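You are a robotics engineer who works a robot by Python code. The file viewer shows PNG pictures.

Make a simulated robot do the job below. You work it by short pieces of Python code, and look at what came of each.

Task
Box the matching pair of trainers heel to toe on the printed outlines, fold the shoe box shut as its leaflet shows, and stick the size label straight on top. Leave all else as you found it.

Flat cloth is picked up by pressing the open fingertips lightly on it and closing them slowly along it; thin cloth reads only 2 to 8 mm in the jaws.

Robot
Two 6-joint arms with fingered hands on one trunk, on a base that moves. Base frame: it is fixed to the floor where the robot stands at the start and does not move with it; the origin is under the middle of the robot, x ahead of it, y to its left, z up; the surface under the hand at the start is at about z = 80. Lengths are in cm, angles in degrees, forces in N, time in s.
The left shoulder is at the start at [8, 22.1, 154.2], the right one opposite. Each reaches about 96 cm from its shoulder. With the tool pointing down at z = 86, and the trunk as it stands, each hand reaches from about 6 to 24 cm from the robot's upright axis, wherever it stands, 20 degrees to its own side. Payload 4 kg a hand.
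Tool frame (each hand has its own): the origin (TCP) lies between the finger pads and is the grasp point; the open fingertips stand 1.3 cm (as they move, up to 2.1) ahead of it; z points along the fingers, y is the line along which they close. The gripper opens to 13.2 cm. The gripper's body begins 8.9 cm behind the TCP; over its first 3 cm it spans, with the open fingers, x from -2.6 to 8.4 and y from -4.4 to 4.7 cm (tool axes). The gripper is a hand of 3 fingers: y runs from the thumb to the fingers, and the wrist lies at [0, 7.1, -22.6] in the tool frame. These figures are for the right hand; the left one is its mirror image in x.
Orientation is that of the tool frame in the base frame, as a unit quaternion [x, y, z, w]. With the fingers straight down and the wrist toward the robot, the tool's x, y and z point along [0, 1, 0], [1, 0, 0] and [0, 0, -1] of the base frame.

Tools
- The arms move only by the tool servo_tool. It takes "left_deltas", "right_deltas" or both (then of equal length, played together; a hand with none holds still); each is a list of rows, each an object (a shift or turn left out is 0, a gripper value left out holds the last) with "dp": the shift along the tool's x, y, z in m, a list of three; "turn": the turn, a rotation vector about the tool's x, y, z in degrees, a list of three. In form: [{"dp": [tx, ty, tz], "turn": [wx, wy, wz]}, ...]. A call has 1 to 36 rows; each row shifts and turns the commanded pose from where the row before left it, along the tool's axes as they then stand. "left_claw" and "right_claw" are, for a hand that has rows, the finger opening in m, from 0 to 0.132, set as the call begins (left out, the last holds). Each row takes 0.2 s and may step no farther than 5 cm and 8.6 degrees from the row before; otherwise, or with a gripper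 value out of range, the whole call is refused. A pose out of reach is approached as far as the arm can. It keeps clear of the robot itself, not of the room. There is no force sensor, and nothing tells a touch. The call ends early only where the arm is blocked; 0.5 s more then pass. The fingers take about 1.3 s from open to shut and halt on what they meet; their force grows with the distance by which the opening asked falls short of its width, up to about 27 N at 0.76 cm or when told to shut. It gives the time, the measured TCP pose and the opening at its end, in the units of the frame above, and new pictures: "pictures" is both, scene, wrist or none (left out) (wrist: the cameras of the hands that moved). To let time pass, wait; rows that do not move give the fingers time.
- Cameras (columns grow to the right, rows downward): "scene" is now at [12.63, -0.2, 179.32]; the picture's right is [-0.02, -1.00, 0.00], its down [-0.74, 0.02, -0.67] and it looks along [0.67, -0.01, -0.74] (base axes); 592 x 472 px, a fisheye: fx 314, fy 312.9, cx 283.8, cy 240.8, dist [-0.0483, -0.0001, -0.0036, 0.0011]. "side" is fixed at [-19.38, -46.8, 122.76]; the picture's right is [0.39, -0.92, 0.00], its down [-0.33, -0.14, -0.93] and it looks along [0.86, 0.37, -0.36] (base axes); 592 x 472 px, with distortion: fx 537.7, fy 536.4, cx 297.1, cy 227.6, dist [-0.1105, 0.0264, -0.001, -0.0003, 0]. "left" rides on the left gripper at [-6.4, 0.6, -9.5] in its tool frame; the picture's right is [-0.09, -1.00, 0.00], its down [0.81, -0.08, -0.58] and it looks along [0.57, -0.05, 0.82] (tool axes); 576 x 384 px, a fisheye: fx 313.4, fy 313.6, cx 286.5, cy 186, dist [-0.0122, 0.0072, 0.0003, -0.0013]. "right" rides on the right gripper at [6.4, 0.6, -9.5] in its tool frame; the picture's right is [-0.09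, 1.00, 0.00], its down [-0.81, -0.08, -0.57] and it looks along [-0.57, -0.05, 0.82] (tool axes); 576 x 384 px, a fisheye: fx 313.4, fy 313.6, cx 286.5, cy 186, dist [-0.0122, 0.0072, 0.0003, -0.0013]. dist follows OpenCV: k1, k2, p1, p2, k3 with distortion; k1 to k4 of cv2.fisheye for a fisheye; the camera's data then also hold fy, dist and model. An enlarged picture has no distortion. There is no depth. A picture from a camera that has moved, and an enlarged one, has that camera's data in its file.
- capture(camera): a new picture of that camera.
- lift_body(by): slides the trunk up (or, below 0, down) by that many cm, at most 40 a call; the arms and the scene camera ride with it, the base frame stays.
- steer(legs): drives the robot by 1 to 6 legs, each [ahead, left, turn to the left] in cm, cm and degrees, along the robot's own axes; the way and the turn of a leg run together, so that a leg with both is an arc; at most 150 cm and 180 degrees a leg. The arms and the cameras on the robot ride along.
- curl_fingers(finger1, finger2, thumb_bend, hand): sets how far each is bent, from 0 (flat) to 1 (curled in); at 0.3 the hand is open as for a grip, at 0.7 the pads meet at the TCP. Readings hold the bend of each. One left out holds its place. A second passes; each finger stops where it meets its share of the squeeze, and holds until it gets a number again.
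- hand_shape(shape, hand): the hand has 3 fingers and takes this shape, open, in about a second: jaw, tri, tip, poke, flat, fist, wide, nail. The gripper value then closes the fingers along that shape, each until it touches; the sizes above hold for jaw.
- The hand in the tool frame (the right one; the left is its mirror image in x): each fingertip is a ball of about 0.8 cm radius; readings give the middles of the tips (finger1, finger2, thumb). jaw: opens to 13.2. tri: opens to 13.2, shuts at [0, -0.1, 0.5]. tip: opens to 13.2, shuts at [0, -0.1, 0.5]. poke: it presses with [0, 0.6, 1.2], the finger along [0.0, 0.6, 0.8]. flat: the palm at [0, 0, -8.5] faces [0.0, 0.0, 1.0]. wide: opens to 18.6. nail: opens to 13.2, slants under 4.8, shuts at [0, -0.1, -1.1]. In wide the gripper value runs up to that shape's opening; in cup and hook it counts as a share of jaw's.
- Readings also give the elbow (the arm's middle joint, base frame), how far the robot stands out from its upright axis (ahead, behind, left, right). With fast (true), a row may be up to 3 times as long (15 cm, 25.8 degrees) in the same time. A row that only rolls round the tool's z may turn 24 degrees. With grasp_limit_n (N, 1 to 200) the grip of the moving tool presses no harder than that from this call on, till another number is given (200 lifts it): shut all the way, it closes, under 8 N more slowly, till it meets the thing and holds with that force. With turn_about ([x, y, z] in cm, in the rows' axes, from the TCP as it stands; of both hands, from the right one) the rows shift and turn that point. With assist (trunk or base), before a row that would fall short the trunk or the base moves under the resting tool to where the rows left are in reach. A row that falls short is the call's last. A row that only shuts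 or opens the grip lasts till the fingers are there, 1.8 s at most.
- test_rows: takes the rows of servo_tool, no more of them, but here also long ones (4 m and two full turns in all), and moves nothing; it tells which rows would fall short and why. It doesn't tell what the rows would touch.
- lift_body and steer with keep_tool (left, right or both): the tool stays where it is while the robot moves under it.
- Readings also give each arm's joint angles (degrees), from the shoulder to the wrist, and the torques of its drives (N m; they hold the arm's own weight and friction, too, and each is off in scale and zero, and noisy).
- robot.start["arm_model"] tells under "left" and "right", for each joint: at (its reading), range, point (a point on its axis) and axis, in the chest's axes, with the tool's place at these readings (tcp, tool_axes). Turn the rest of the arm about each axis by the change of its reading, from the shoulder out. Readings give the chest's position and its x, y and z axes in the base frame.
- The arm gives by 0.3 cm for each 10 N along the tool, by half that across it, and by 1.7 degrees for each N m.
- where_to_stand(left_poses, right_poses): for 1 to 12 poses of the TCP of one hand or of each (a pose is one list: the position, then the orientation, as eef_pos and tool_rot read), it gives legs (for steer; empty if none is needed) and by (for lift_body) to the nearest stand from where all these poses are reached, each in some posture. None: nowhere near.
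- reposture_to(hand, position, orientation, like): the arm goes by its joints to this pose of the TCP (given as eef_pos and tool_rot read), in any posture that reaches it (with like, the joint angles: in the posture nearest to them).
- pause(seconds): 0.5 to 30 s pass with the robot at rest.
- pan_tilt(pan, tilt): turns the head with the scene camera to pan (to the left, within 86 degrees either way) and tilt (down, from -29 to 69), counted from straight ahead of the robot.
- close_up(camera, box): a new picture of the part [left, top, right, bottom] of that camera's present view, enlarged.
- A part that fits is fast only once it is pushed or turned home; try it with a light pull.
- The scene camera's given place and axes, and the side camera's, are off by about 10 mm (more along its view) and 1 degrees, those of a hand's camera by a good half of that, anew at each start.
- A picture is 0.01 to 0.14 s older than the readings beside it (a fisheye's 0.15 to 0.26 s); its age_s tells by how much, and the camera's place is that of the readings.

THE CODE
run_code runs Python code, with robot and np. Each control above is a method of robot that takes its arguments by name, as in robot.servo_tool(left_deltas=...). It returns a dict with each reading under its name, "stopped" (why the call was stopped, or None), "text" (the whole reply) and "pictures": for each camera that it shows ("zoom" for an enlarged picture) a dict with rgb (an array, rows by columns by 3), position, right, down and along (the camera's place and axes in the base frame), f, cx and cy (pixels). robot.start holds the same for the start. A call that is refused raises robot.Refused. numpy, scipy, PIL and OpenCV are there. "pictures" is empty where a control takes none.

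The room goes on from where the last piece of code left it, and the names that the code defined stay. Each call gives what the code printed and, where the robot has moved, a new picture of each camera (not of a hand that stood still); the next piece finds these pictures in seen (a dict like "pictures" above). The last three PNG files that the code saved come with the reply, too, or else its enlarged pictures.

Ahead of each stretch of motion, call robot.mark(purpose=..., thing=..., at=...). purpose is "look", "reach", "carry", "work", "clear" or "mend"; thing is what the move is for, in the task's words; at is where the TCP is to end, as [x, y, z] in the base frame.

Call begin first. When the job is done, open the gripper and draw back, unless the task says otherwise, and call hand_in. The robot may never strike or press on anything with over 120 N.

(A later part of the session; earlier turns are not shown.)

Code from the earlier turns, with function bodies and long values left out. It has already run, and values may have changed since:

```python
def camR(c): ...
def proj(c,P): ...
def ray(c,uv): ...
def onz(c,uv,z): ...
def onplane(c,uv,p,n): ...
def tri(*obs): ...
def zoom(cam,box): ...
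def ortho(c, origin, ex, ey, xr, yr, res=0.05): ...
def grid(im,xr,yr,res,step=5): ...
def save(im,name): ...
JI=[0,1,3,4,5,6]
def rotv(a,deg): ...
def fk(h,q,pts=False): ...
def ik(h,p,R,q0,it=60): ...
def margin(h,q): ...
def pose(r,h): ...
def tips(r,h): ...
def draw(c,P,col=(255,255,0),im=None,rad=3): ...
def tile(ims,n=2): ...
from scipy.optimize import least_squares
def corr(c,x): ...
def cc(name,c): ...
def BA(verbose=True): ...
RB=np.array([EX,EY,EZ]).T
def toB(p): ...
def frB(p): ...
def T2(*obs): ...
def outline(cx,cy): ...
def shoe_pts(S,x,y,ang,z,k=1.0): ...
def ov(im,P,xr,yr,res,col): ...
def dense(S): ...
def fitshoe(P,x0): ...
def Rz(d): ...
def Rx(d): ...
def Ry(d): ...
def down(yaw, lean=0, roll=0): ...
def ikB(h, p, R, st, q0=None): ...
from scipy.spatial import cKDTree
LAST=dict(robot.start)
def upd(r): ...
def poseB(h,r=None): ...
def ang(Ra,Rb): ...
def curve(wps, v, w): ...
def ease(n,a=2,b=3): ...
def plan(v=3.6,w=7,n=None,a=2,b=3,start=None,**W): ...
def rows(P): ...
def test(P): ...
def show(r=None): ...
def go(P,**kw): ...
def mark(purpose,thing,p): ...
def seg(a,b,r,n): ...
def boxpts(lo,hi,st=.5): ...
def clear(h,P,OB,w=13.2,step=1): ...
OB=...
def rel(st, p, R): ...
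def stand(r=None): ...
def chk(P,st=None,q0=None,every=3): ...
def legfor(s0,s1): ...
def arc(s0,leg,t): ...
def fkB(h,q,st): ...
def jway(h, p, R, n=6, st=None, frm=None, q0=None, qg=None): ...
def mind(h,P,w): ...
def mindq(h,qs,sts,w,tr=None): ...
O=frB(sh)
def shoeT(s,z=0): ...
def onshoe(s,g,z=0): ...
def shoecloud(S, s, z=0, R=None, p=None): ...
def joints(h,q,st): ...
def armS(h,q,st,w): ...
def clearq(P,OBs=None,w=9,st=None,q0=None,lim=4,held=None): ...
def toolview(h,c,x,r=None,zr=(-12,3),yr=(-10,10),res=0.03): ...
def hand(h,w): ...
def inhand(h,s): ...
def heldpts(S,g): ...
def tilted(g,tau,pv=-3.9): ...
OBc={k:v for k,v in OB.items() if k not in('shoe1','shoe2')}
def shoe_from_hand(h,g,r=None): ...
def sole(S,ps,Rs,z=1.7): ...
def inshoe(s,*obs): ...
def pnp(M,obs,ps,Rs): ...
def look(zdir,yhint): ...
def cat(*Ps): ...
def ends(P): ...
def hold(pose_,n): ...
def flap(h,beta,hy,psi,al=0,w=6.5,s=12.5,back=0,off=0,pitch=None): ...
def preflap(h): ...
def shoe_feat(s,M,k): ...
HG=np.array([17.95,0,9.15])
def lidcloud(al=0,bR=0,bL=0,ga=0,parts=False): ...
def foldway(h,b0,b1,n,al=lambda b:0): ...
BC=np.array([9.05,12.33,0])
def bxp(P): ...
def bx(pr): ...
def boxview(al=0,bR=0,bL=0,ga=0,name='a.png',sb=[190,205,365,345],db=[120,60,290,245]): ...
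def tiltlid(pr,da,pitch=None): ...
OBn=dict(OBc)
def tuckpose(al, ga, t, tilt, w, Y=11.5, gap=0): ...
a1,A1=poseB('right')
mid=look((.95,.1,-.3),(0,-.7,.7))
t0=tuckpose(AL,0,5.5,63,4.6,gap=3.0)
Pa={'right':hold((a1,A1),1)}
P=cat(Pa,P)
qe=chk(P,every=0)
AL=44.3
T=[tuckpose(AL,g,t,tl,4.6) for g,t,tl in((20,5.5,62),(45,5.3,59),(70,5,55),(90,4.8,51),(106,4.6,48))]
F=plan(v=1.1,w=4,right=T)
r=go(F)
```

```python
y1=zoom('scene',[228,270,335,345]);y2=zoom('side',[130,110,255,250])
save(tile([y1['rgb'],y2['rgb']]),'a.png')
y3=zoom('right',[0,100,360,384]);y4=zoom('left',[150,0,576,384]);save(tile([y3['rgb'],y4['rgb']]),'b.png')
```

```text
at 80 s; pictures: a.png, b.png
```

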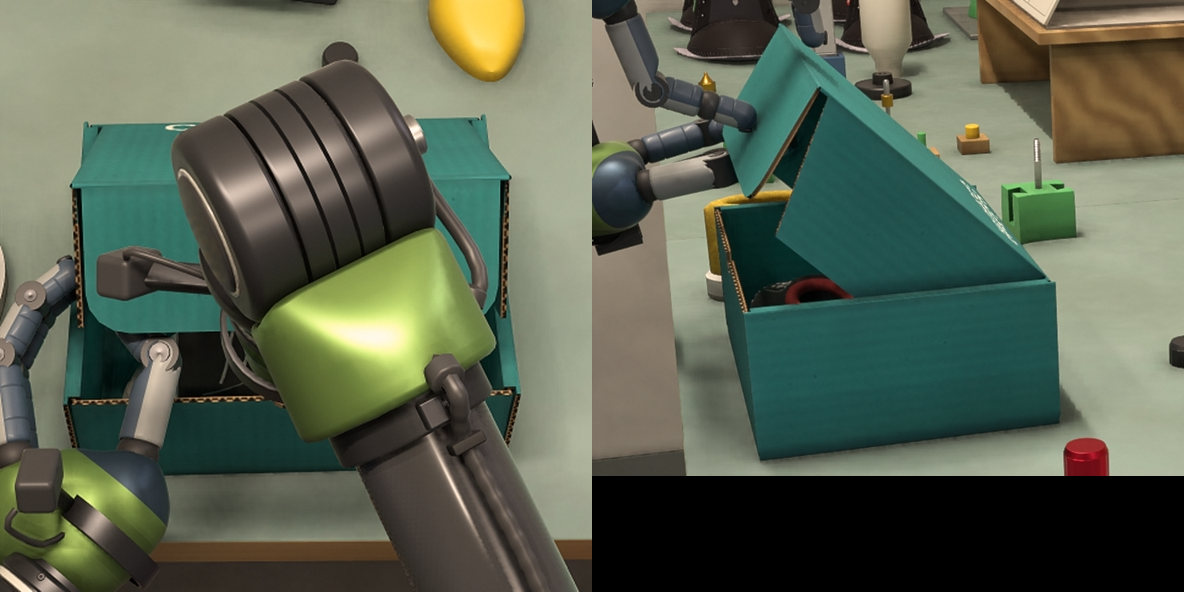

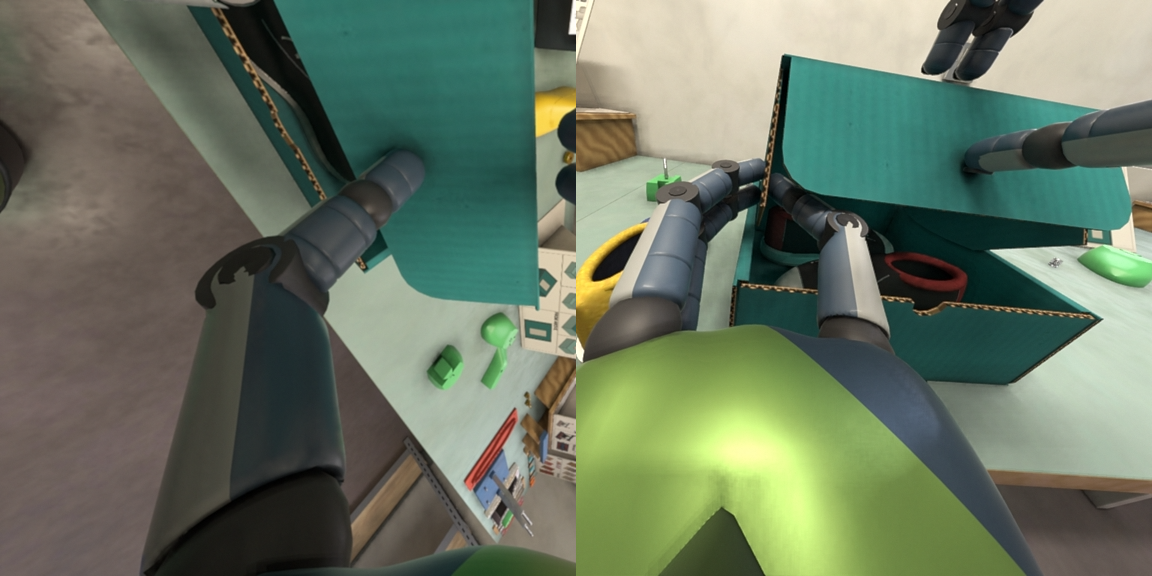

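```python
def model(x):
    al,ga=x[3],x[4];u=Ry(-al)@[0,0,1.];nL=Ry(-al)@[1.,0,0];K=HG+u*17.72;d=Ry(-al-ga)@[0,0,1.]
    M={'FL':[0,24.5,9.15],'FR':[0,.12,9.15],'BL':[18.1,24.5,9.15],'BR':[18.1,.12,9.15],'FRb':[0,.12,0],'BRb':[18.1,.12,0],'FLb':[0,24.5,0],
       'KL':K+nL*.1+[0,23.3,0],'KR':K+nL*.1+[0,1.35,0],'T0':K+d*7.8+[0,1,0],'T1':K+d*7.8+[0,23,0]}
    return {k:(np.array(v,float)-BC)@Rz(x[2]).T+BC+[x[0],x[1],0] for k,v in M.items()}
def fitbox(obs,x0):
    def res(x):
        M=model(x);o=[]
        for n,c,k,uv in obs:
            c=cc(n,c);d=RB.T@ray(c,uv);cp=toB(c['position'])
            if k=='T':
                nn=np.cross(d,M['T1']-M['T0']);nn/=np.linalg.norm(nn);o+=[nn@(M['T0']-cp),0]
            else:
                v=M[k]-cp;o+=list(camR(c)[:2]@RB@(v-d*(v@d)))
        return np.r_[o,(np.array(x)-x0)*1e-3]
    s=least_squares(res,np.array(x0,float),loss='soft_l1',f_scale=.15);print('fit',s.x,np.round(np.linalg.norm(s.fun[:-5].reshape(-1,2),axis=1),2));return s.x
ob=[('scene',y1,k,uv) for k,uv in [('FL',(64,401)),('FR',(521,389)),('BL',(83,122)),('BR',(487,116)),('KL',(73,188)),('KR',(510,180)),('T',(130,333)),('T',(215,333))]]
ob+=[('side',y2,k,uv) for k,uv in [('FR',(153,314)),('BR',(464,282)),('FRb',(168,460)),('BRb',(468,422)),('KR',(230,88)),('KL',(189,26)),('FL',(123,205))]]
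ob+=[('left',y4,k,uv) for k,uv in [('KL',(207,55)),('FR',(526,319)),('FL',(160,284)),('T',(254,195)),('T',(524,230))]]
ob+=[('right',y3,'T',(290,35)),('right',y3,'T',(345,165)),('right',y3,'KR',(539,306))]
x=fitbox(ob,[-.6,-.8,.7,45,104]);BX=x[:3].copy();AL,GA=x[3:]
M=model(x);print(M['KR'],M['T0'],M['T1'])
def unb(P): return (np.array(P)-BC-[BX[0],BX[1],0])@Rz(BX[2])+BC
tp=unb(toB(tips(LAST,'right')));K=HG+Ry(-AL)@[0,0,17.72]
print('thumb along/normal',(tp[2]-K)@(Ry(-AL-GA)@[0,0,1.]),(tp[2]-K)@(Ry(-AL-GA)@[1.,0,0]))
print('finger along/normal',(tp[0]-K)@(Ry(-AL)@[0,0,-1.]),(tp[0]-K)@(Ry(-AL)@[1.,0,0]))
```

```text
fit [-0.34 -0.84  1.48 46.13 97.23] [0.02 0.03 0.05 0.16 0.06 0.11 0.1  0.01 0.06 0.11 0.04 0.05 0.22 0.16 0.1  0.12 0.14 0.18 0.08 0.09 0.01 0.19 0.1 ]
[ 5.19  0.41 21.5 ] [ 0.47 -0.06 15.17] [-0.09 21.94 15.17]
thumb along/normal 5.061253372620458 0.884328952495668
finger along/normal -0.40332408442305545 1.6458010371673544
at 80 s; pictures: none, as the robot has not moved
```

```python
def straddle(al,ga,t,tilt,Y=12.1,give=.38,w=4.6): return tuckpose(al,ga,t,tilt,w+2*give,Y=Y,gap=-.07)
def fing(pr,al,w=4.6):
    f=unb(pr[0]+pr[1]@[0,w/2+.8,.5]);K=HG+Ry(-al)@[0,0,17.72];return (f-K)@(Ry(-al)@[0,0,-1.]),(f-K)@(Ry(-al)@[1.,0,0])
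print(straddle(AL,GA,5.06,47.5)[0],poseB('right')[0])
for t,tl in((5.5,43),(5.3,42),(5.3,44),(5.6,45)): print(t,tl,fing(straddle(AL,110,t,tl),AL))
g=straddle(AL,110,5.6,44)
P=plan(n=5,a=1,b=2,right=[g]);chk(P,every=0)
mark('work','shoe box front flap',g[0])
r=go(P);print(toB(tips(LAST,'right')))
y1=zoom('scene',[228,270,335,345]);y2=zoom('side',[130,110,255,250])
save(tile([y1['rgb'],y2['rgb']]),'a.png')
y3=zoom('right',[0,100,360,384]);y4=zoom('left',[150,0,576,384]);save(tile([y3['rgb'],y4['rgb']]),'b.png')
```

```text
[ 3.24 11.12 20.8 ] [ 3.22 11.21 20.89]
5.5 43 (np.float64(1.5195462738314083), np.float64(1.1884772137053894))
5.3 42 (np.float64(1.5673849424894775), np.float64(1.3672999974760702))
5.3 44 (np.float64(1.334758160562714), np.float64(1.3835013750786045))
5.6 45 (np.float64(1.3208741833960882), np.float64(1.1066469645346646))
right min margin 5.0 at 5, max err 0.01, max step 1.2 end [ -27.   12.  101.   -2. -110.   25.]
left p [ 3.5  22.44 13.5 ] y [-0.04  1.   -0.04] z [0.98 0.05 0.19] w 0.32 q [-12.  -6.   0.  68. 143. -46. -63.]
right p [ 4.03 11.28 19.64] y [0.72 0.02 0.69] z [ 0.69  0.03 -0.72] w 4.49 q [ -27.   12.    0.  102.   -2. -111.   25.]
t 81.9 stopped None chest [-54.03  12.1   65.99]
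right err [-0.03  0.14  0.2 ] 0.49
[[ 6.58 12.5  21.49]
 [ 6.67 10.19 21.4 ]
 [ 2.19 11.21 17.29]]
at 82 s; pictures: scene, right, side, a.png, b.png
```

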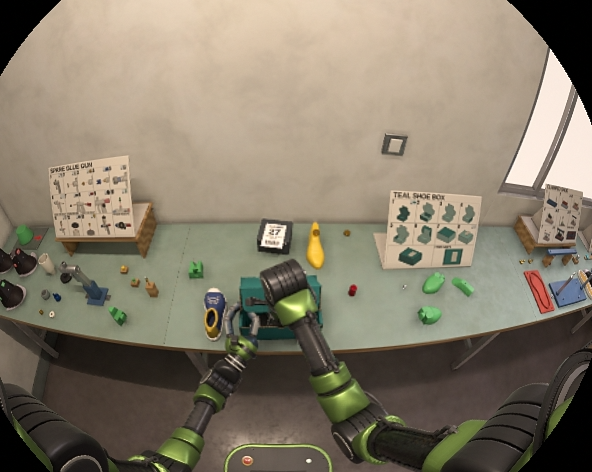

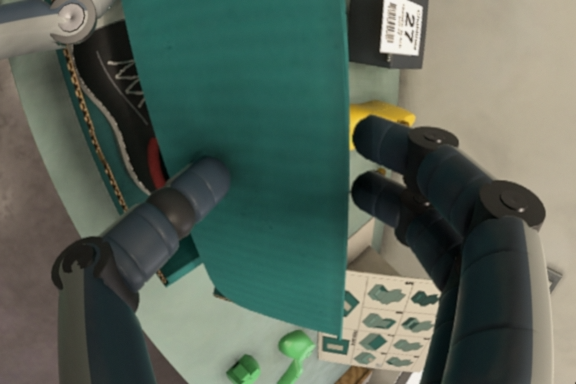

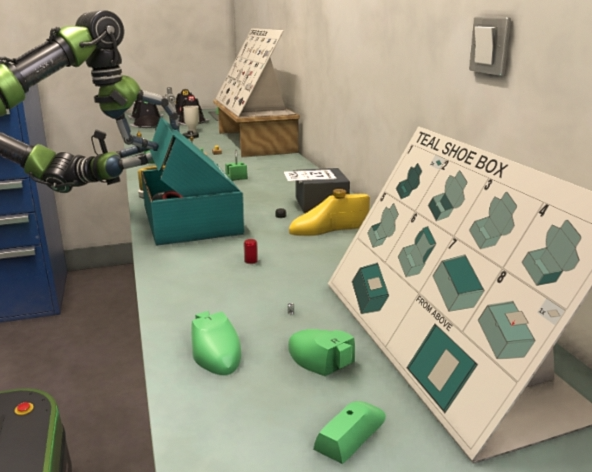

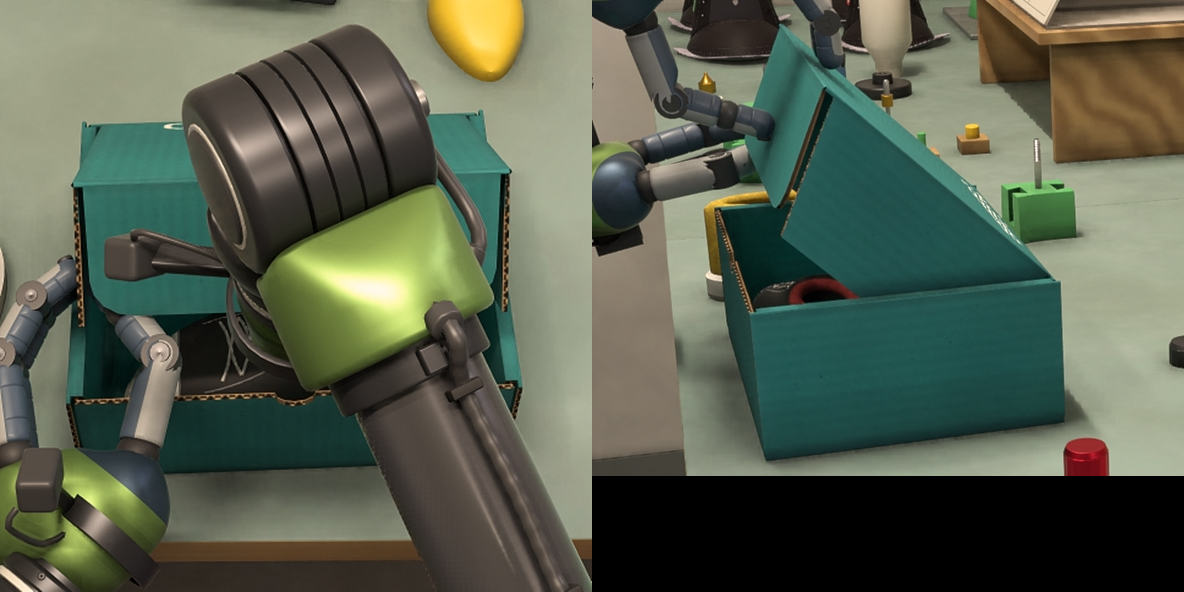

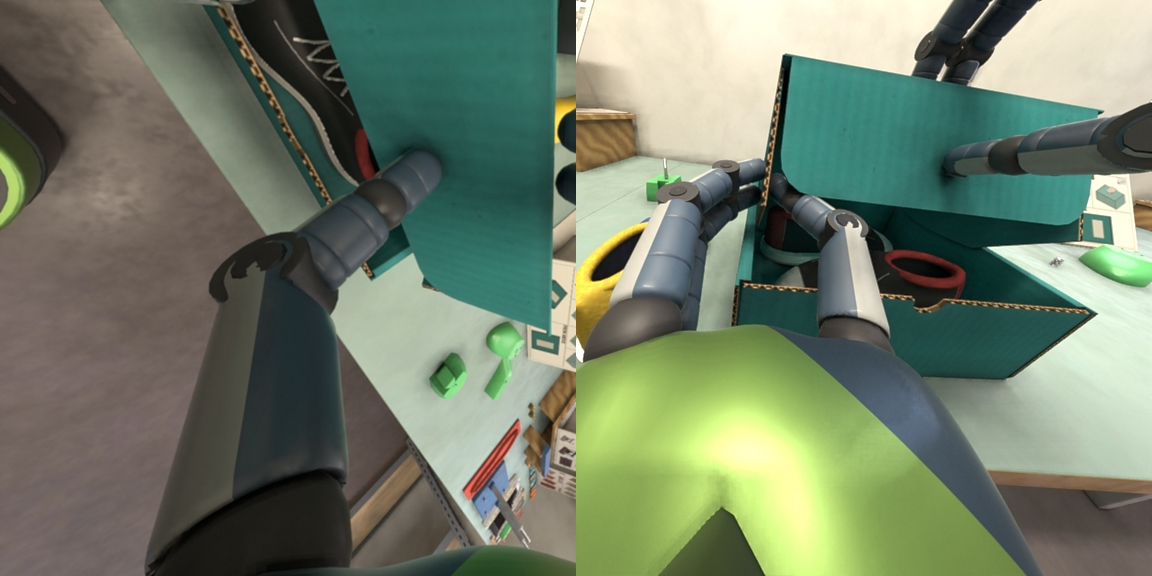

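```python
ob=[('scene',y1,k,uv) for k,uv in [('FL',(66,400)),('FR',(521,383)),('BL',(82,122)),('BR',(484,110)),('KL',(74,186)),('KR',(511,172)),('T',(130,315)),('T',(215,313))]]
ob+=[('side',y2,k,uv) for k,uv in [('FR',(159,313)),('BR',(469,281)),('FRb',(174,459)),('BRb',(473,421)),('KR',(235,88)),('KL',(189,26)),('FL',(123,205))]]
ob+=[('left',y4,k,uv) for k,uv in [('KL',(207,55)),('FR',(519,313)),('FL',(161,283)),('T',(254,197)),('T',(480,224))]]
ob+=[('right',y3,'T',(325,35)),('right',y3,'T',(375,170)),('right',y3,'KR',(548,326))]
x=fitbox(ob,[-.2,-.8,2.2,46,107]);BX=x[:3].copy();AL,GA=x[3:]
def report():
    tp=unb(toB(tips(LAST,'right')));K=HG+Ry(-AL)@[0,0,17.72]
    print('thumb along/normal',(tp[2]-K)@(Ry(-AL-GA)@[0,0,1.]),(tp[2]-K)@(Ry(-AL-GA)@[1.,0,0]),'Y',tp[2][1])
    print('finger along/normal',(tp[0]-K)@(Ry(-AL)@[0,0,-1.]),(tp[0]-K)@(Ry(-AL)@[1.,0,0]))
report()
def scene_obs():
    o={k:v for k,v in OBc.items() if k not in('lid','walls','shoe1','shoe2')};o['walls']=bxp(OB['walls']);o['bench']=boxpts((-4.4,-40,-2.5),(50,60,0),1)
    o['cap']=boxpts((27,6,0),(29.5,9,1.5));return o
print(toB(onz(cc('scene',y1),(340,58),O[2]+1.3)) if 0 else '',toB(onz(cc('side',y2),(590,340),O[2]+1.2)))
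a2,A2=poseB('left')
# backstop: two fingers and thumb shut, laid against the back wall
for tl,ln in((20,0),(25,0),(20,10),(20,20)):
    Rb=Rz(BX[2])@Ry(-tl)@down(90,ln);pb=bxp([20.4,16,7.2]);q,e_=ikB('left',pb,Rb,stand(),np.array([-5,40,0,40,40,-80,60.]))
    nm,C,rad=hand('left',0);d=cKDTree(np.vstack([bxp(OB['walls']),bxp(lidcloud(AL,88,88,GA))])).query(pb+C@Rb.T)[0]-rad
    print(tl,ln,np.round(q[JI]),round(e_,2),d.min(),nm[d.argmin()],(pb+C@Rb.T)[d.argmin()])
```

```text
fit [ -0.15  -0.84   2.17  46.06 108.33] [0.01 0.05 0.05 0.12 0.1  0.02 0.13 0.08 0.03 0.11 0.06 0.05 0.15 0.1  0.14 0.15 0.2  0.26 0.12 0.06 0.03 0.16 0.35]
thumb along/normal 4.981857672766456 0.7766576806836363 Y 12.30442322557871
finger along/normal 1.1042325395731802 1.1307289358810764
 [28.65  8.82  1.2 ]
20 0 [-12.  41.  34.  44. -55.  77.] 0.0 -0.5237928085424346 finger [18.05 18.31  9.02]
25 0 [-12.  36.  41.  43. -53.  76.] 0.0 -0.6515945034012981 finger [17.9  18.31  8.85]
20 10 [ -8.  43.  28.  57. -58.  64.] 0.0 -0.5862428649175295 finger [17.96 19.21  9.18]
20 20 [ -5.  41.  30.  67. -65.  58.] 0.69 -0.534471007113649 finger [17.95 20.24  9.1 ]
at 82 s; pictures: none, as the robot has not moved
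```

```python
Rb=Rz(BX[2])@Ry(-22)@down(90,0);pb=bxp([21.15,16,7.2])
Pa={'left':hold((a2,A2),1)}
P=plan(v=3.2,w=7,left=[(a2+[-2.5,0,-.9],A2),(a2+[-8,1,-.8],A2),((-5,31,17),Ry(35)@A2),((9,32,17.5),Ry(62)@A2),((20,25,15.5),Rb),(pb+[1.0,1.5,4.5],Rb)])
P=cat(Pa,P)
P['right']=hold(poseB('right'),len(P['left'])-1)
OBn=scene_obs();OBn['lid']=bxp(lidcloud(AL,88,88,GA));OBn['tuck']=bxp(lidcloud(AL,88,88,GA,True)['tuck'])
chk(P);clearq(P,OBn,w={'left':2,'right':4.6});del P['right'];test(P)
```

```text
left min margin 16.4 at 4, max err 0.01, max step 24.7 end [-10.  40.  44.  41. -61.  81.]
[[-12, -6, 67, 143, -46, -63], [-14, -9, 68, 146, -47, -66], [-11, -19, 79, 142, -45, -61], [3, -27, 106, 89, -40, 2], [7, -22, 117, 57, -55, 46], [5, 1, 105, 43, -72, 71], [2, 21, 82, 40, -79, 81], [-4, 34, 60, 40, -72, 83], [-9, 39, 46, 40, -62, 81]]
right min margin 4.6 at 0, max err 0.01, max step 0.0 end [ -27.   13.  101.   -1. -110.   25.]
[[-27, 13, 101, -1, -110, 25], [-27, 13, 101, -1, -110, 25], [-27, 13, 101, -1, -110, 25], [-27, 13, 101, -1, -110, 25], [-27, 13, 101, -1, -110, 25], [-27, 13, 101, -1, -110, 25], [-27, 13, 101, -1, -110, 25], [-27, 13, 101, -1, -110, 25], [-27, 13, 101, -1, -110, 25]]
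  clear left blue {'finger': (3.0, 3)}
  clear left walls {'finger': (1.6, 3), 'thumb': (2.3, 3)}
  clear left lid {'finger': (0.9, 0), 'thumb': (0.4, 1)}
  clear left tuck {'finger': (1.9, 3), 'thumb': (0.4, 1)}
  clear right lid {'finger': (0.3, 25), 'thumb': (0.1, 25)}
  clear right tuck {'finger': (0.8, 25), 'thumb': (0.1, 25)}
  arms apart (6.0, 'body', 'finger', 25)
25 rows; every row is in reach
left fingertips at the last pose, as now bent (base frame): [[88.6, 13.7, 92.2], [87.3, 15.4, 91.1], [86.7, 13.5, 91.8]]
at 82 s; pictures: scene, side
```

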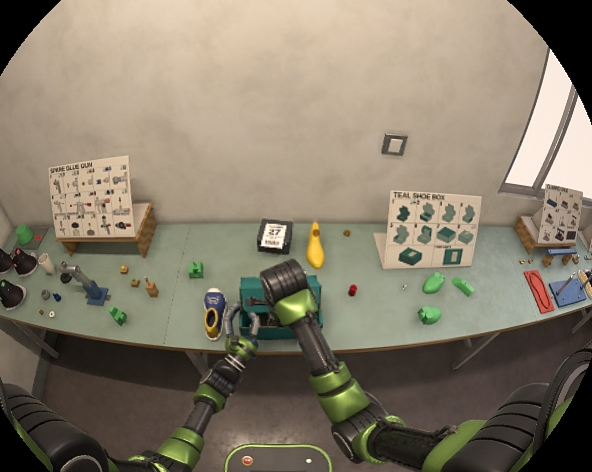

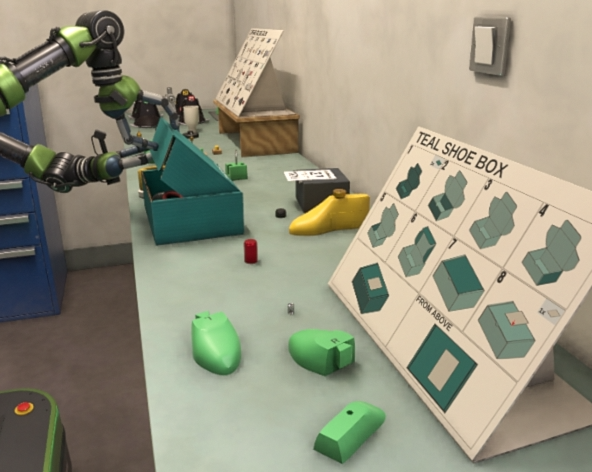

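```python
mark('reach','shoe box',P['left'][-1][0])
r=go(P,left_claw=0.02);print(toB(tips(LAST,'right')))
y1=zoom('scene',[228,270,335,345]);y2=zoom('side',[130,110,255,250])
M=model(np.r_[BX,AL,GA]);K_=frB(np.array(list(M.values())))
save(tile([draw(cc('scene',y1),K_),draw(cc('side',y2),K_)]),'a.png')
```

```text
left p [21.71 17.38 11.76] y [-0.04  1.   -0.  ] z [ 0.37  0.01 -0.93] w 1.98 q [-10.  38.   0.  49.  40. -62.  83.]
right p [ 4.19 11.14 19.56] y [0.72 0.02 0.7 ] z [ 0.7   0.02 -0.72] w 4.64 q [ -27.   12.    0.  102.   -2. -110.   25.]
t 88.4 stopped None chest [-53.74  12.14  66.07]
left err [-0.13  0.27  0.06] 0.3
[[ 6.72 12.35 21.43]
 [ 6.82 10.05 21.33]
 [ 2.14 11.15 17.04]]
at 88 s; pictures: scene, left, side, a.png
```

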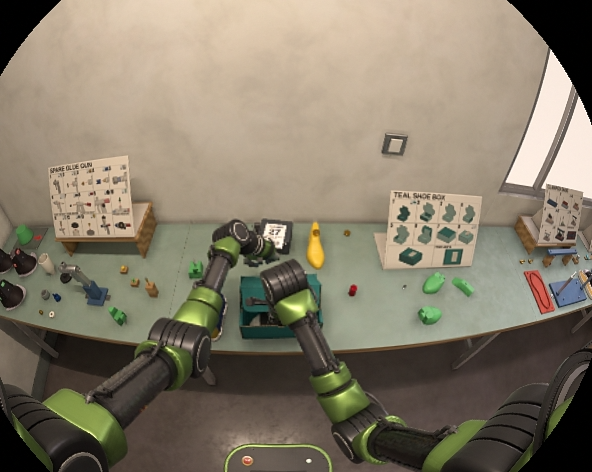

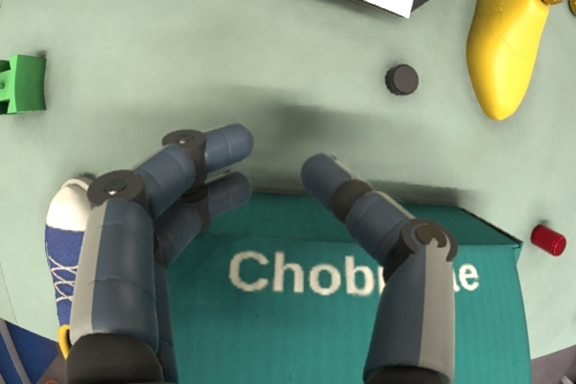

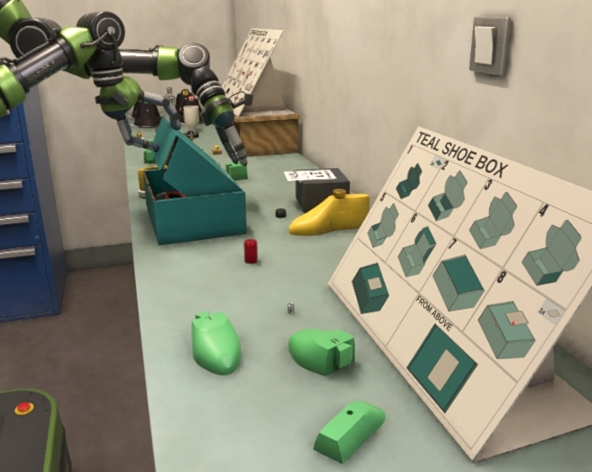

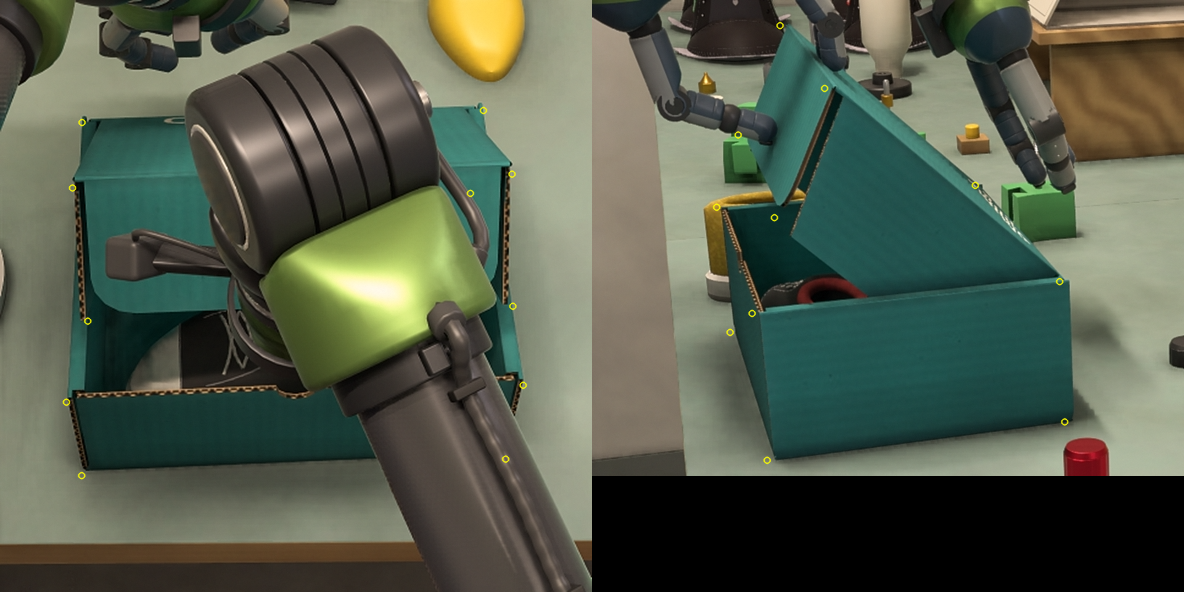

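```python
ob=[('scene',y1,k,uv) for k,uv in [('FL',(69,391)),('FR',(521,374)),('BL',(84,116)),('BR',(483,103)),('KL',(77,179)),('KR',(512,164)),('T',(130,313)),('T',(215,311)),('FLb',(84,470))]]
ob+=[('side',y2,k,uv) for k,uv in [('FR',(169,311)),('BR',(477,280)),('FRb',(183,458)),('BRb',(481,420)),('KR',(244,88)),('KL',(196,26)),('FL',(129,204))]]
ob+=[('left',seen['left'],'BR',(522,243)),('left',seen['left'],'BRb',(460,206))]
x=fitbox(ob,[.3,-.8,2.2,46,104]);BX=x[:3].copy();AL,GA=x[3:];report()
Rb=Rz(BX[2])@Ry(-22)@down(90,0);nm,C,rad=hand('left',2)
tr=cKDTree(np.vstack([bxp(OB['walls']),bxp(lidcloud(AL,88,88,GA))]))
for X in(20.6,20.8,21,21.2,21.4):
    pb=bxp([X,15,7.2]);d=tr.query(pb+C@Rb.T)[0]-rad;print(X,d.min(),nm[d.argmin()],unb((pb+C@Rb.T)[d.argmin()]))
```

```text
fit [  0.38  -0.88   2.49  46.05 106.38] [0.13 0.12 0.11 0.09 0.14 0.02 0.04 0.03 0.14 0.11 0.02 0.14 0.04 0.06 0.1  0.22 0.31 0.35]
thumb along/normal 5.501771759816432 1.0045595667262048 Y 12.346870315719432
finger along/normal 0.8727269843077581 0.8167550070687678
20.6 -0.40216344081545496 finger [18.6  18.61  8.95]
20.8 -0.25686185699928143 finger [18.51 18.91  9.67]
21 -0.11872693281768343 finger [18.71 18.91  9.67]
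21.2 0.04314485996960915 finger [18.91 18.91  9.67]
21.4 0.21801459868019724 finger [19.11 18.91  9.67]
at 88 s; pictures: none, as the robot has not moved
```

```python
pb=bxp([20.75,11.5,7.2])
P1=plan(v=1.8,w=4,left=[(pb+[.9,.3,1.5],Rb),(pb,Rb)])
P1['right']=hold(poseB('right'),len(P1['left'])-1)
q1=chk(P1,every=0);clearq(P1,{'d':OBc['dispenser']},w={'left':2,'right':4.6})
BXs=BX.copy();BX=BX+[-.35,0,0]
def straddle(al,ga,t,tilt,Y=12.3): return tuckpose(al,ga,t,tilt,4.64,Y=Y,gap=-.05)
print(straddle(AL,109.5,5.35,44)[0],poseB('right')[0])
T=[straddle(a,g,t,tl) for a,g,t,tl in((52,111,5.3,49),(60,112,5.25,56),(68,112,5.2,63))]
for (a,pr) in zip((52,60,68),T): print(a,fing(pr,a))
P2=plan(v=.9,w=3,right=T);P2['left']=hold(P1['left'][-1],len(P2['right'])-1)
chk(P2,q0=q1,every=0);clearq(P2,{'walls':bxp(OB['walls'])},w={'left':2,'right':4.6},q0=q1)
BX=BXs
```

```text
left min margin 17.1 at 6, max err 0.01, max step 7.0 end [-16.  48.  20.  47. -45.  73.]
right min margin 5.2 at 0, max err 0.00, max step 0.0 end [ -27.   12.  101.   -1. -110.   25.]
  arms apart (2.6, 'forearm', 'cam', 8)
[ 4.23 11.21 19.47] [ 4.19 11.14 19.56]
52 (np.float64(1.4910823371435302), np.float64(1.028430290007765))
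60 (np.float64(1.674292788320953), np.float64(1.0852758478493987))
68 (np.float64(1.765388903535675), np.float64(1.1212408079751266))
right min margin 5.2 at 0, max err 0.01, max step 4.4 end [-33.  -2. 101. -12. -79.  31.]
left min margin 17.7 at 0, max err 0.00, max step 0.0 end [-16.  48.  20.  47. -45.  73.]
  clear right walls {'thumb': (0.6, 10)}
  clear left walls {'finger': (-0.0, 10), 'thumb': (1.1, 0)}
  arms apart (2.6, 'forearm', 'cam', 0)
at 88 s; pictures: none, as the robot has not moved
```

```python
Rb=Rz(BX[2])@Ry(-24)@down(90,0);pb=bxp([20.85,12.5,7.2])
P1=plan(v=1.8,w=4,left=[(pb+[.9,.3,1.5],Rb),(pb,Rb)])
mark('work','shoe box',pb)
r=go(P1)
BX=BX+[-.3,0,0]
T=[straddle(a,g,t,tl) for a,g,t,tl in((52,111,5.35,49),(60,112,5.35,56))]
P2=plan(v=.9,w=3,right=T)
mark('work','shoe box lid',T[-1][0])
r=go(P2);print(toB(tips(LAST,'right')))
y1=zoom('scene',[228,270,335,345]);y2=zoom('side',[130,110,255,250])
M=model(np.r_[BX,60,112]);K_=frB(np.array(list(M.values())))
save(tile([draw(cc('scene',y1),K_),draw(cc('side',y2),K_)]),'a.png')
y3=zoom('right',[0,0,400,384]);save(draw(cc('right',y3),K_),'b.png')
```

```text
left p [21.26 12.    7.15] y [-0.04  1.    0.  ] z [ 0.41  0.02 -0.91] w 1.98 q [-16.  42.   0.  32.  44. -48.  76.]
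right p [ 4.19 11.12 19.57] y [0.72 0.02 0.7 ] z [ 0.7   0.02 -0.72] w 4.59 q [ -27.   12.    0.  102.   -2. -110.   25.]
t 90.5 stopped None chest [-53.74  12.12  66.07]
left err [ 0.06 -0.14 -0.05] 0.14
left p [21.26 11.97  7.17] y [-0.04  1.    0.  ] z [ 0.41  0.02 -0.91] w 1.98 q [-15.  42.   0.  32.  44. -48.  76.]
right p [ 2.52 11.06 15.73] y [0.56 0.03 0.83] z [ 0.83  0.03 -0.56] w 4.41 q [-31.   2.   0. 103.  -8. -92.  28.]
t 92.6 stopped None chest [-53.87  12.06  66.15]
right err [ 0.01 -0.08  0.01] 0.22
[[ 4.61 12.3  18.07]
 [ 4.75 10.   18.  ]
 [ 1.18 10.99 12.79]]
at 93 s; pictures: scene, right, left, side, a.png, b.png
```

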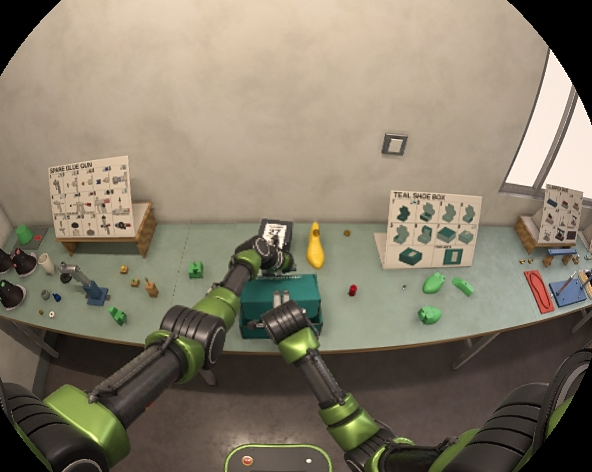

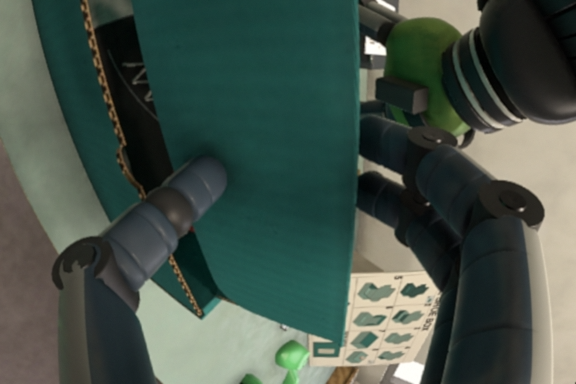

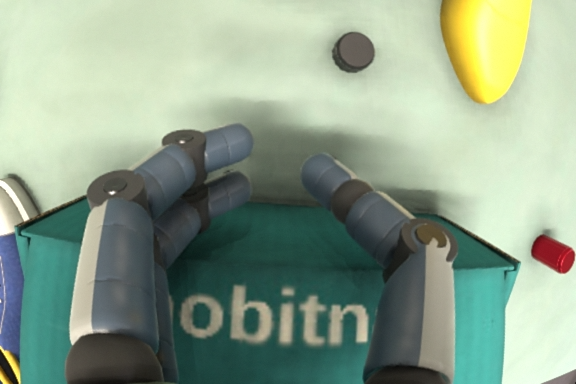

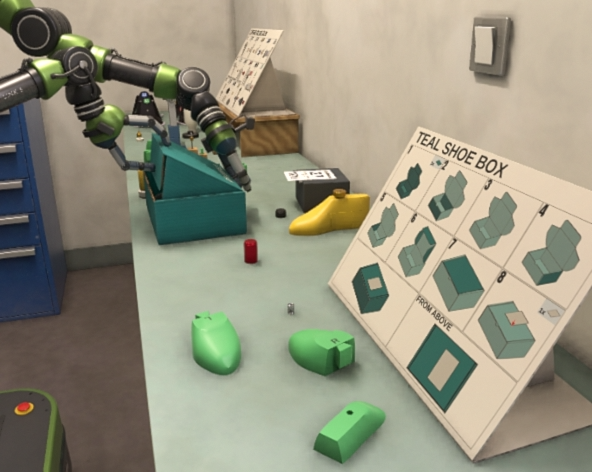

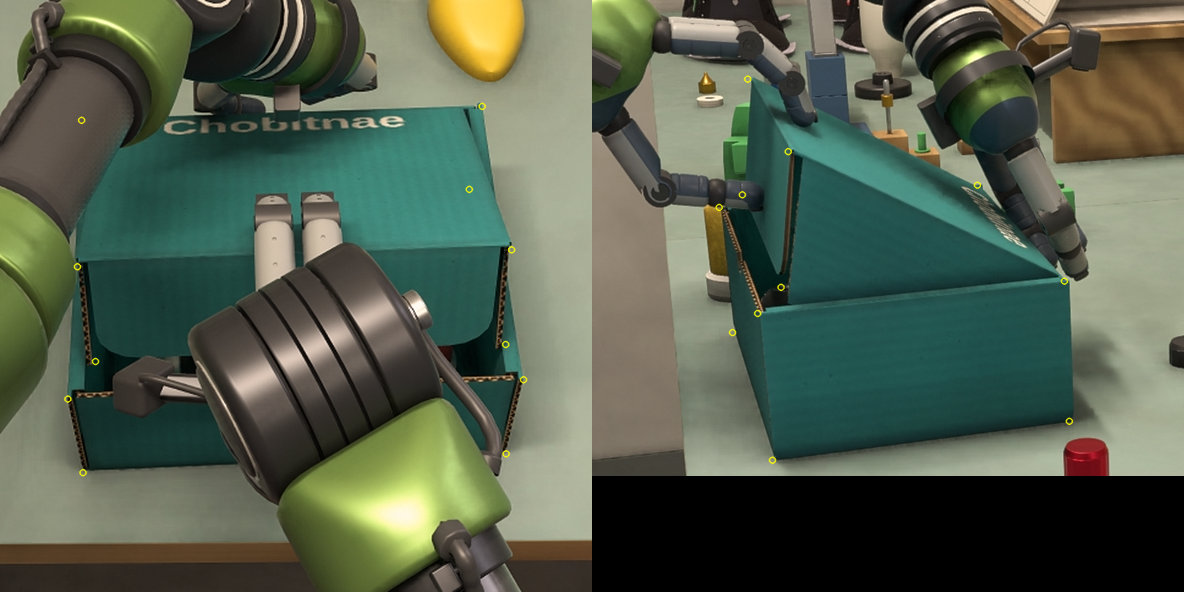

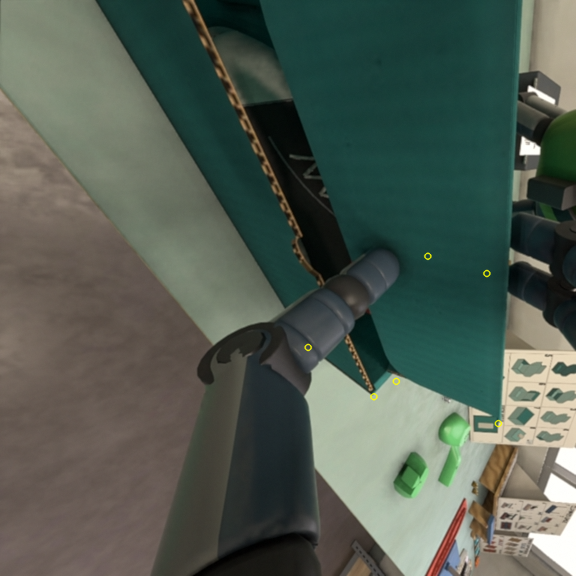

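```python
T=[straddle(64.5,111,5.3,59.5),straddle(69,110,5.2,63)]
P2=plan(v=.9,w=3,a=1,b=2,right=T)
mark('work','shoe box lid',T[-1][0])
r=go(P2);print(toB(tips(LAST,'right')))
y1=zoom('scene',[228,270,335,345]);y2=zoom('side',[130,130,255,250])
M=model(np.r_[BX+[.25,0,0],69,110]);K_=frB(np.array(list(M.values())))
save(tile([draw(cc('scene',y1),K_),draw(cc('side',y2),K_)]),'a.png')
y3=zoom('right',[0,0,400,384]);save(draw(cc('right',y3),K_),'b.png')
```

```text
left p [21.24 11.99  7.16] y [-0.04  1.    0.  ] z [ 0.4   0.02 -0.91] w 1.98 q [-15.  42.   0.  32.  44. -48.  76.]
right p [ 1.6  11.06 13.26] y [0.45 0.02 0.89] z [ 0.89  0.04 -0.45] w 4.64 q [-34.  -2.   0. 101. -12. -79.  32.]
t 94.2 stopped None chest [-53.88  12.06  66.15]
right err [-0.01 -0.04 -0.1 ] 0.29
[[ 3.37 12.29 15.85]
 [ 3.51  9.98 15.79]
 [ 0.51 10.95 10.18]]
at 94 s; pictures: scene, right, side, a.png, b.png
```

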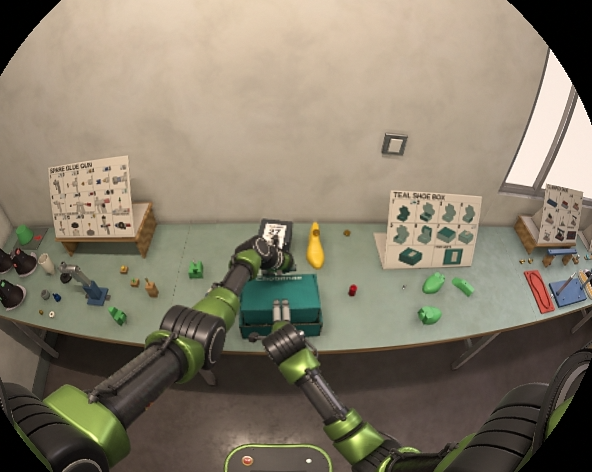

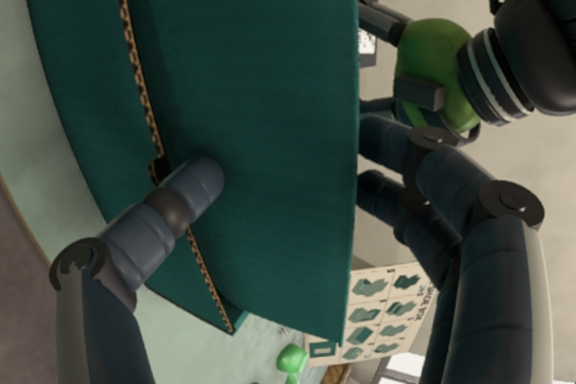

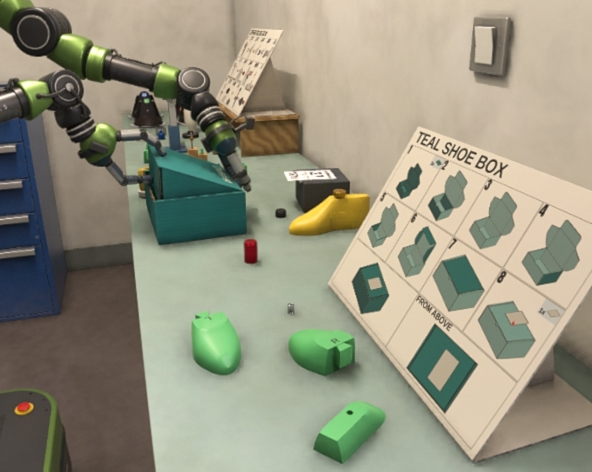

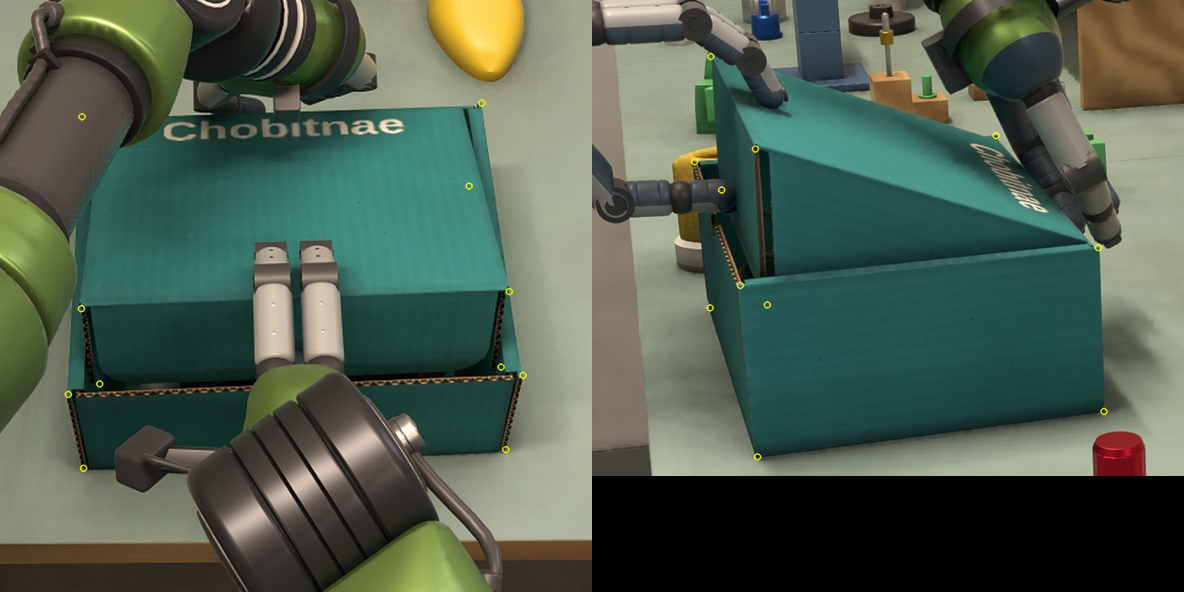

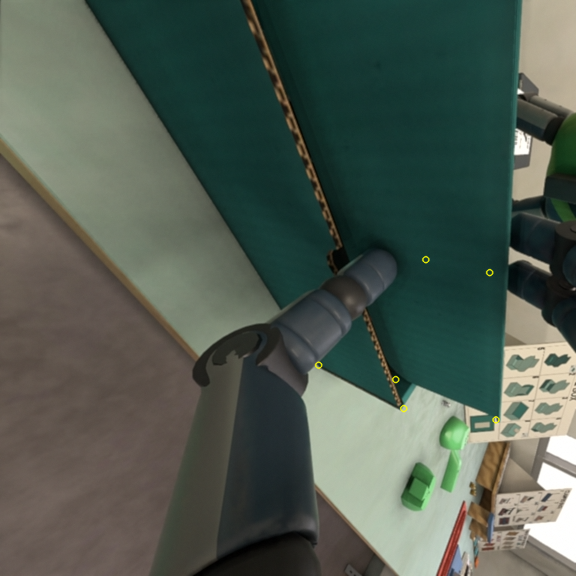

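```python
BX=BX+[.25,0,0]
def lidpress(al,m,tilt,Y=12.3,n=.95,w=4.6):
    c=HG+Ry(-al)@[n,0,17.72-m]+[0,Y,0];R=down(0,-tilt)
    return bx((c-R@[0,w/2+.8,.5],R))
print(fing(poseB('right'),69))
m0,n0=fing(poseB('right'),69)
T=[lidpress(71,m0,50,n=n0),lidpress(76,m0+.1,40,n=n0)]
P2=plan(v=1,w=4.5,a=1,b=2,right=T);chk(P2,every=0);clearq(P2,{'walls':bxp(OB['walls'])},w=4.6)
mark('work','shoe box lid',T[-1][0])
r=go(P2);print(toB(tips(LAST,'right')))
y1=zoom('scene',[228,270,335,345]);y2=zoom('side',[130,130,255,250])
M=model(np.r_[BX,76,97]);K_=frB(np.array(list(M.values())))
save(tile([draw(cc('scene',y1),K_),draw(cc('side',y2),K_)]),'a.png')
```

```text
(np.float64(1.479359431006987), np.float64(0.8892354865820505))
right min margin 11.0 at 7, max err 0.01, max step 5.2 end [ -29.    7.   97.    0. -104.   27.]
  clear right walls {'thumb': (0.2, 1)}
left p [21.26 11.98  7.14] y [-0.04  1.    0.  ] z [ 0.4   0.02 -0.91] w 1.98 q [-15.  42.   0.  32.  44. -48.  77.]
right p [ 0.05 11.07 12.56] y [0.76 0.03 0.65] z [ 0.65  0.03 -0.76] w 4.59 q [ -29.    7.    0.   98.    0. -105.   27.]
t 96.1 stopped None chest [-53.8   12.07  66.15]
right err [-0.09  0.05  0.25] 0.39
[[ 2.68 12.34 14.25]
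 [ 2.81 10.03 14.16]
 [-2.18 11.   10.14]]
at 96 s; pictures: scene, right, side, a.png
```

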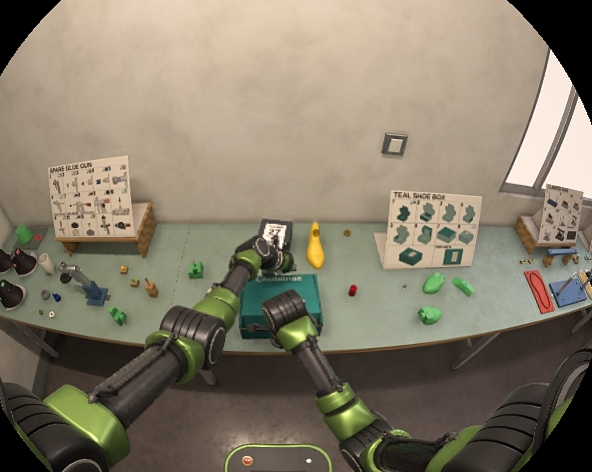

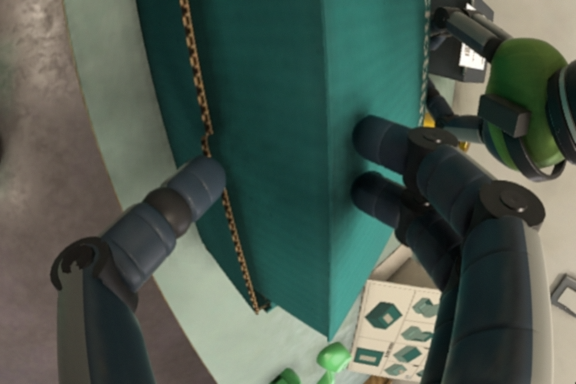

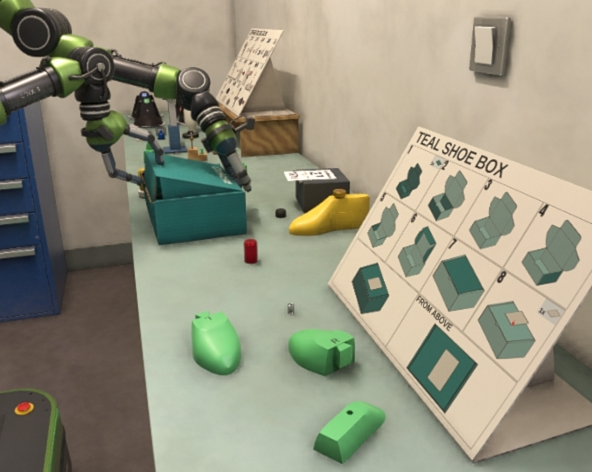

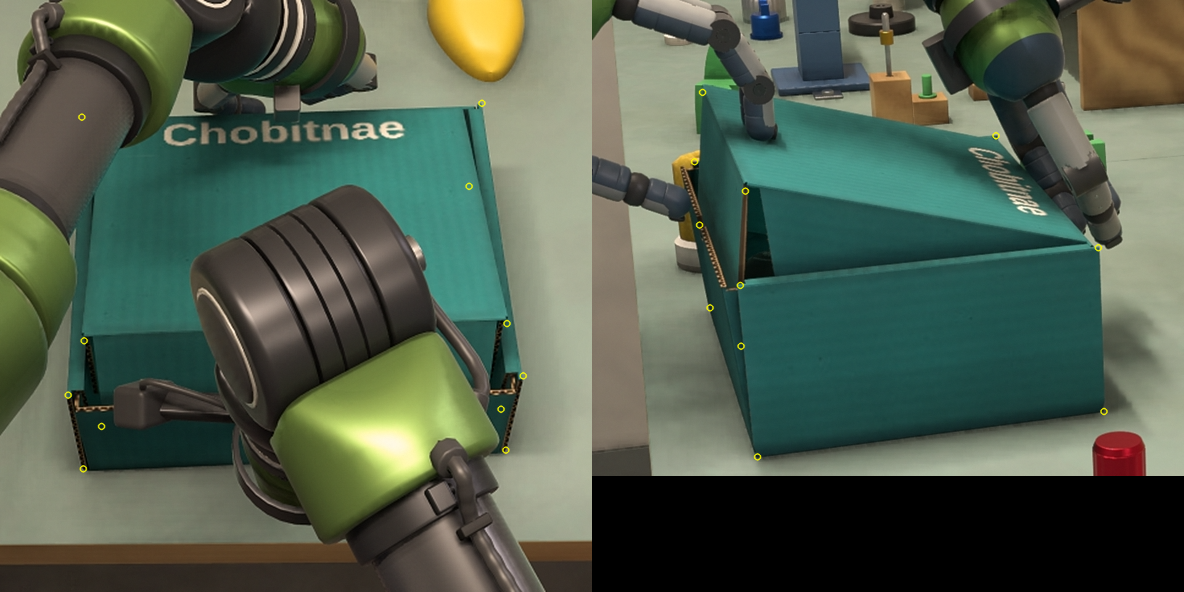

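```python
y2=zoom('side',[135,155,205,250]);y3=zoom('right',[150,200,370,370]);y1=zoom('scene',[232,300,275,345]);y5=zoom('scene',[290,300,333,345])
save(tile([y2['rgb'],y3['rgb']]),'a.png');save(tile([y1['rgb'],y5['rgb']]),'b.png')
```

```text
at 96 s; pictures: a.png, b.png
```

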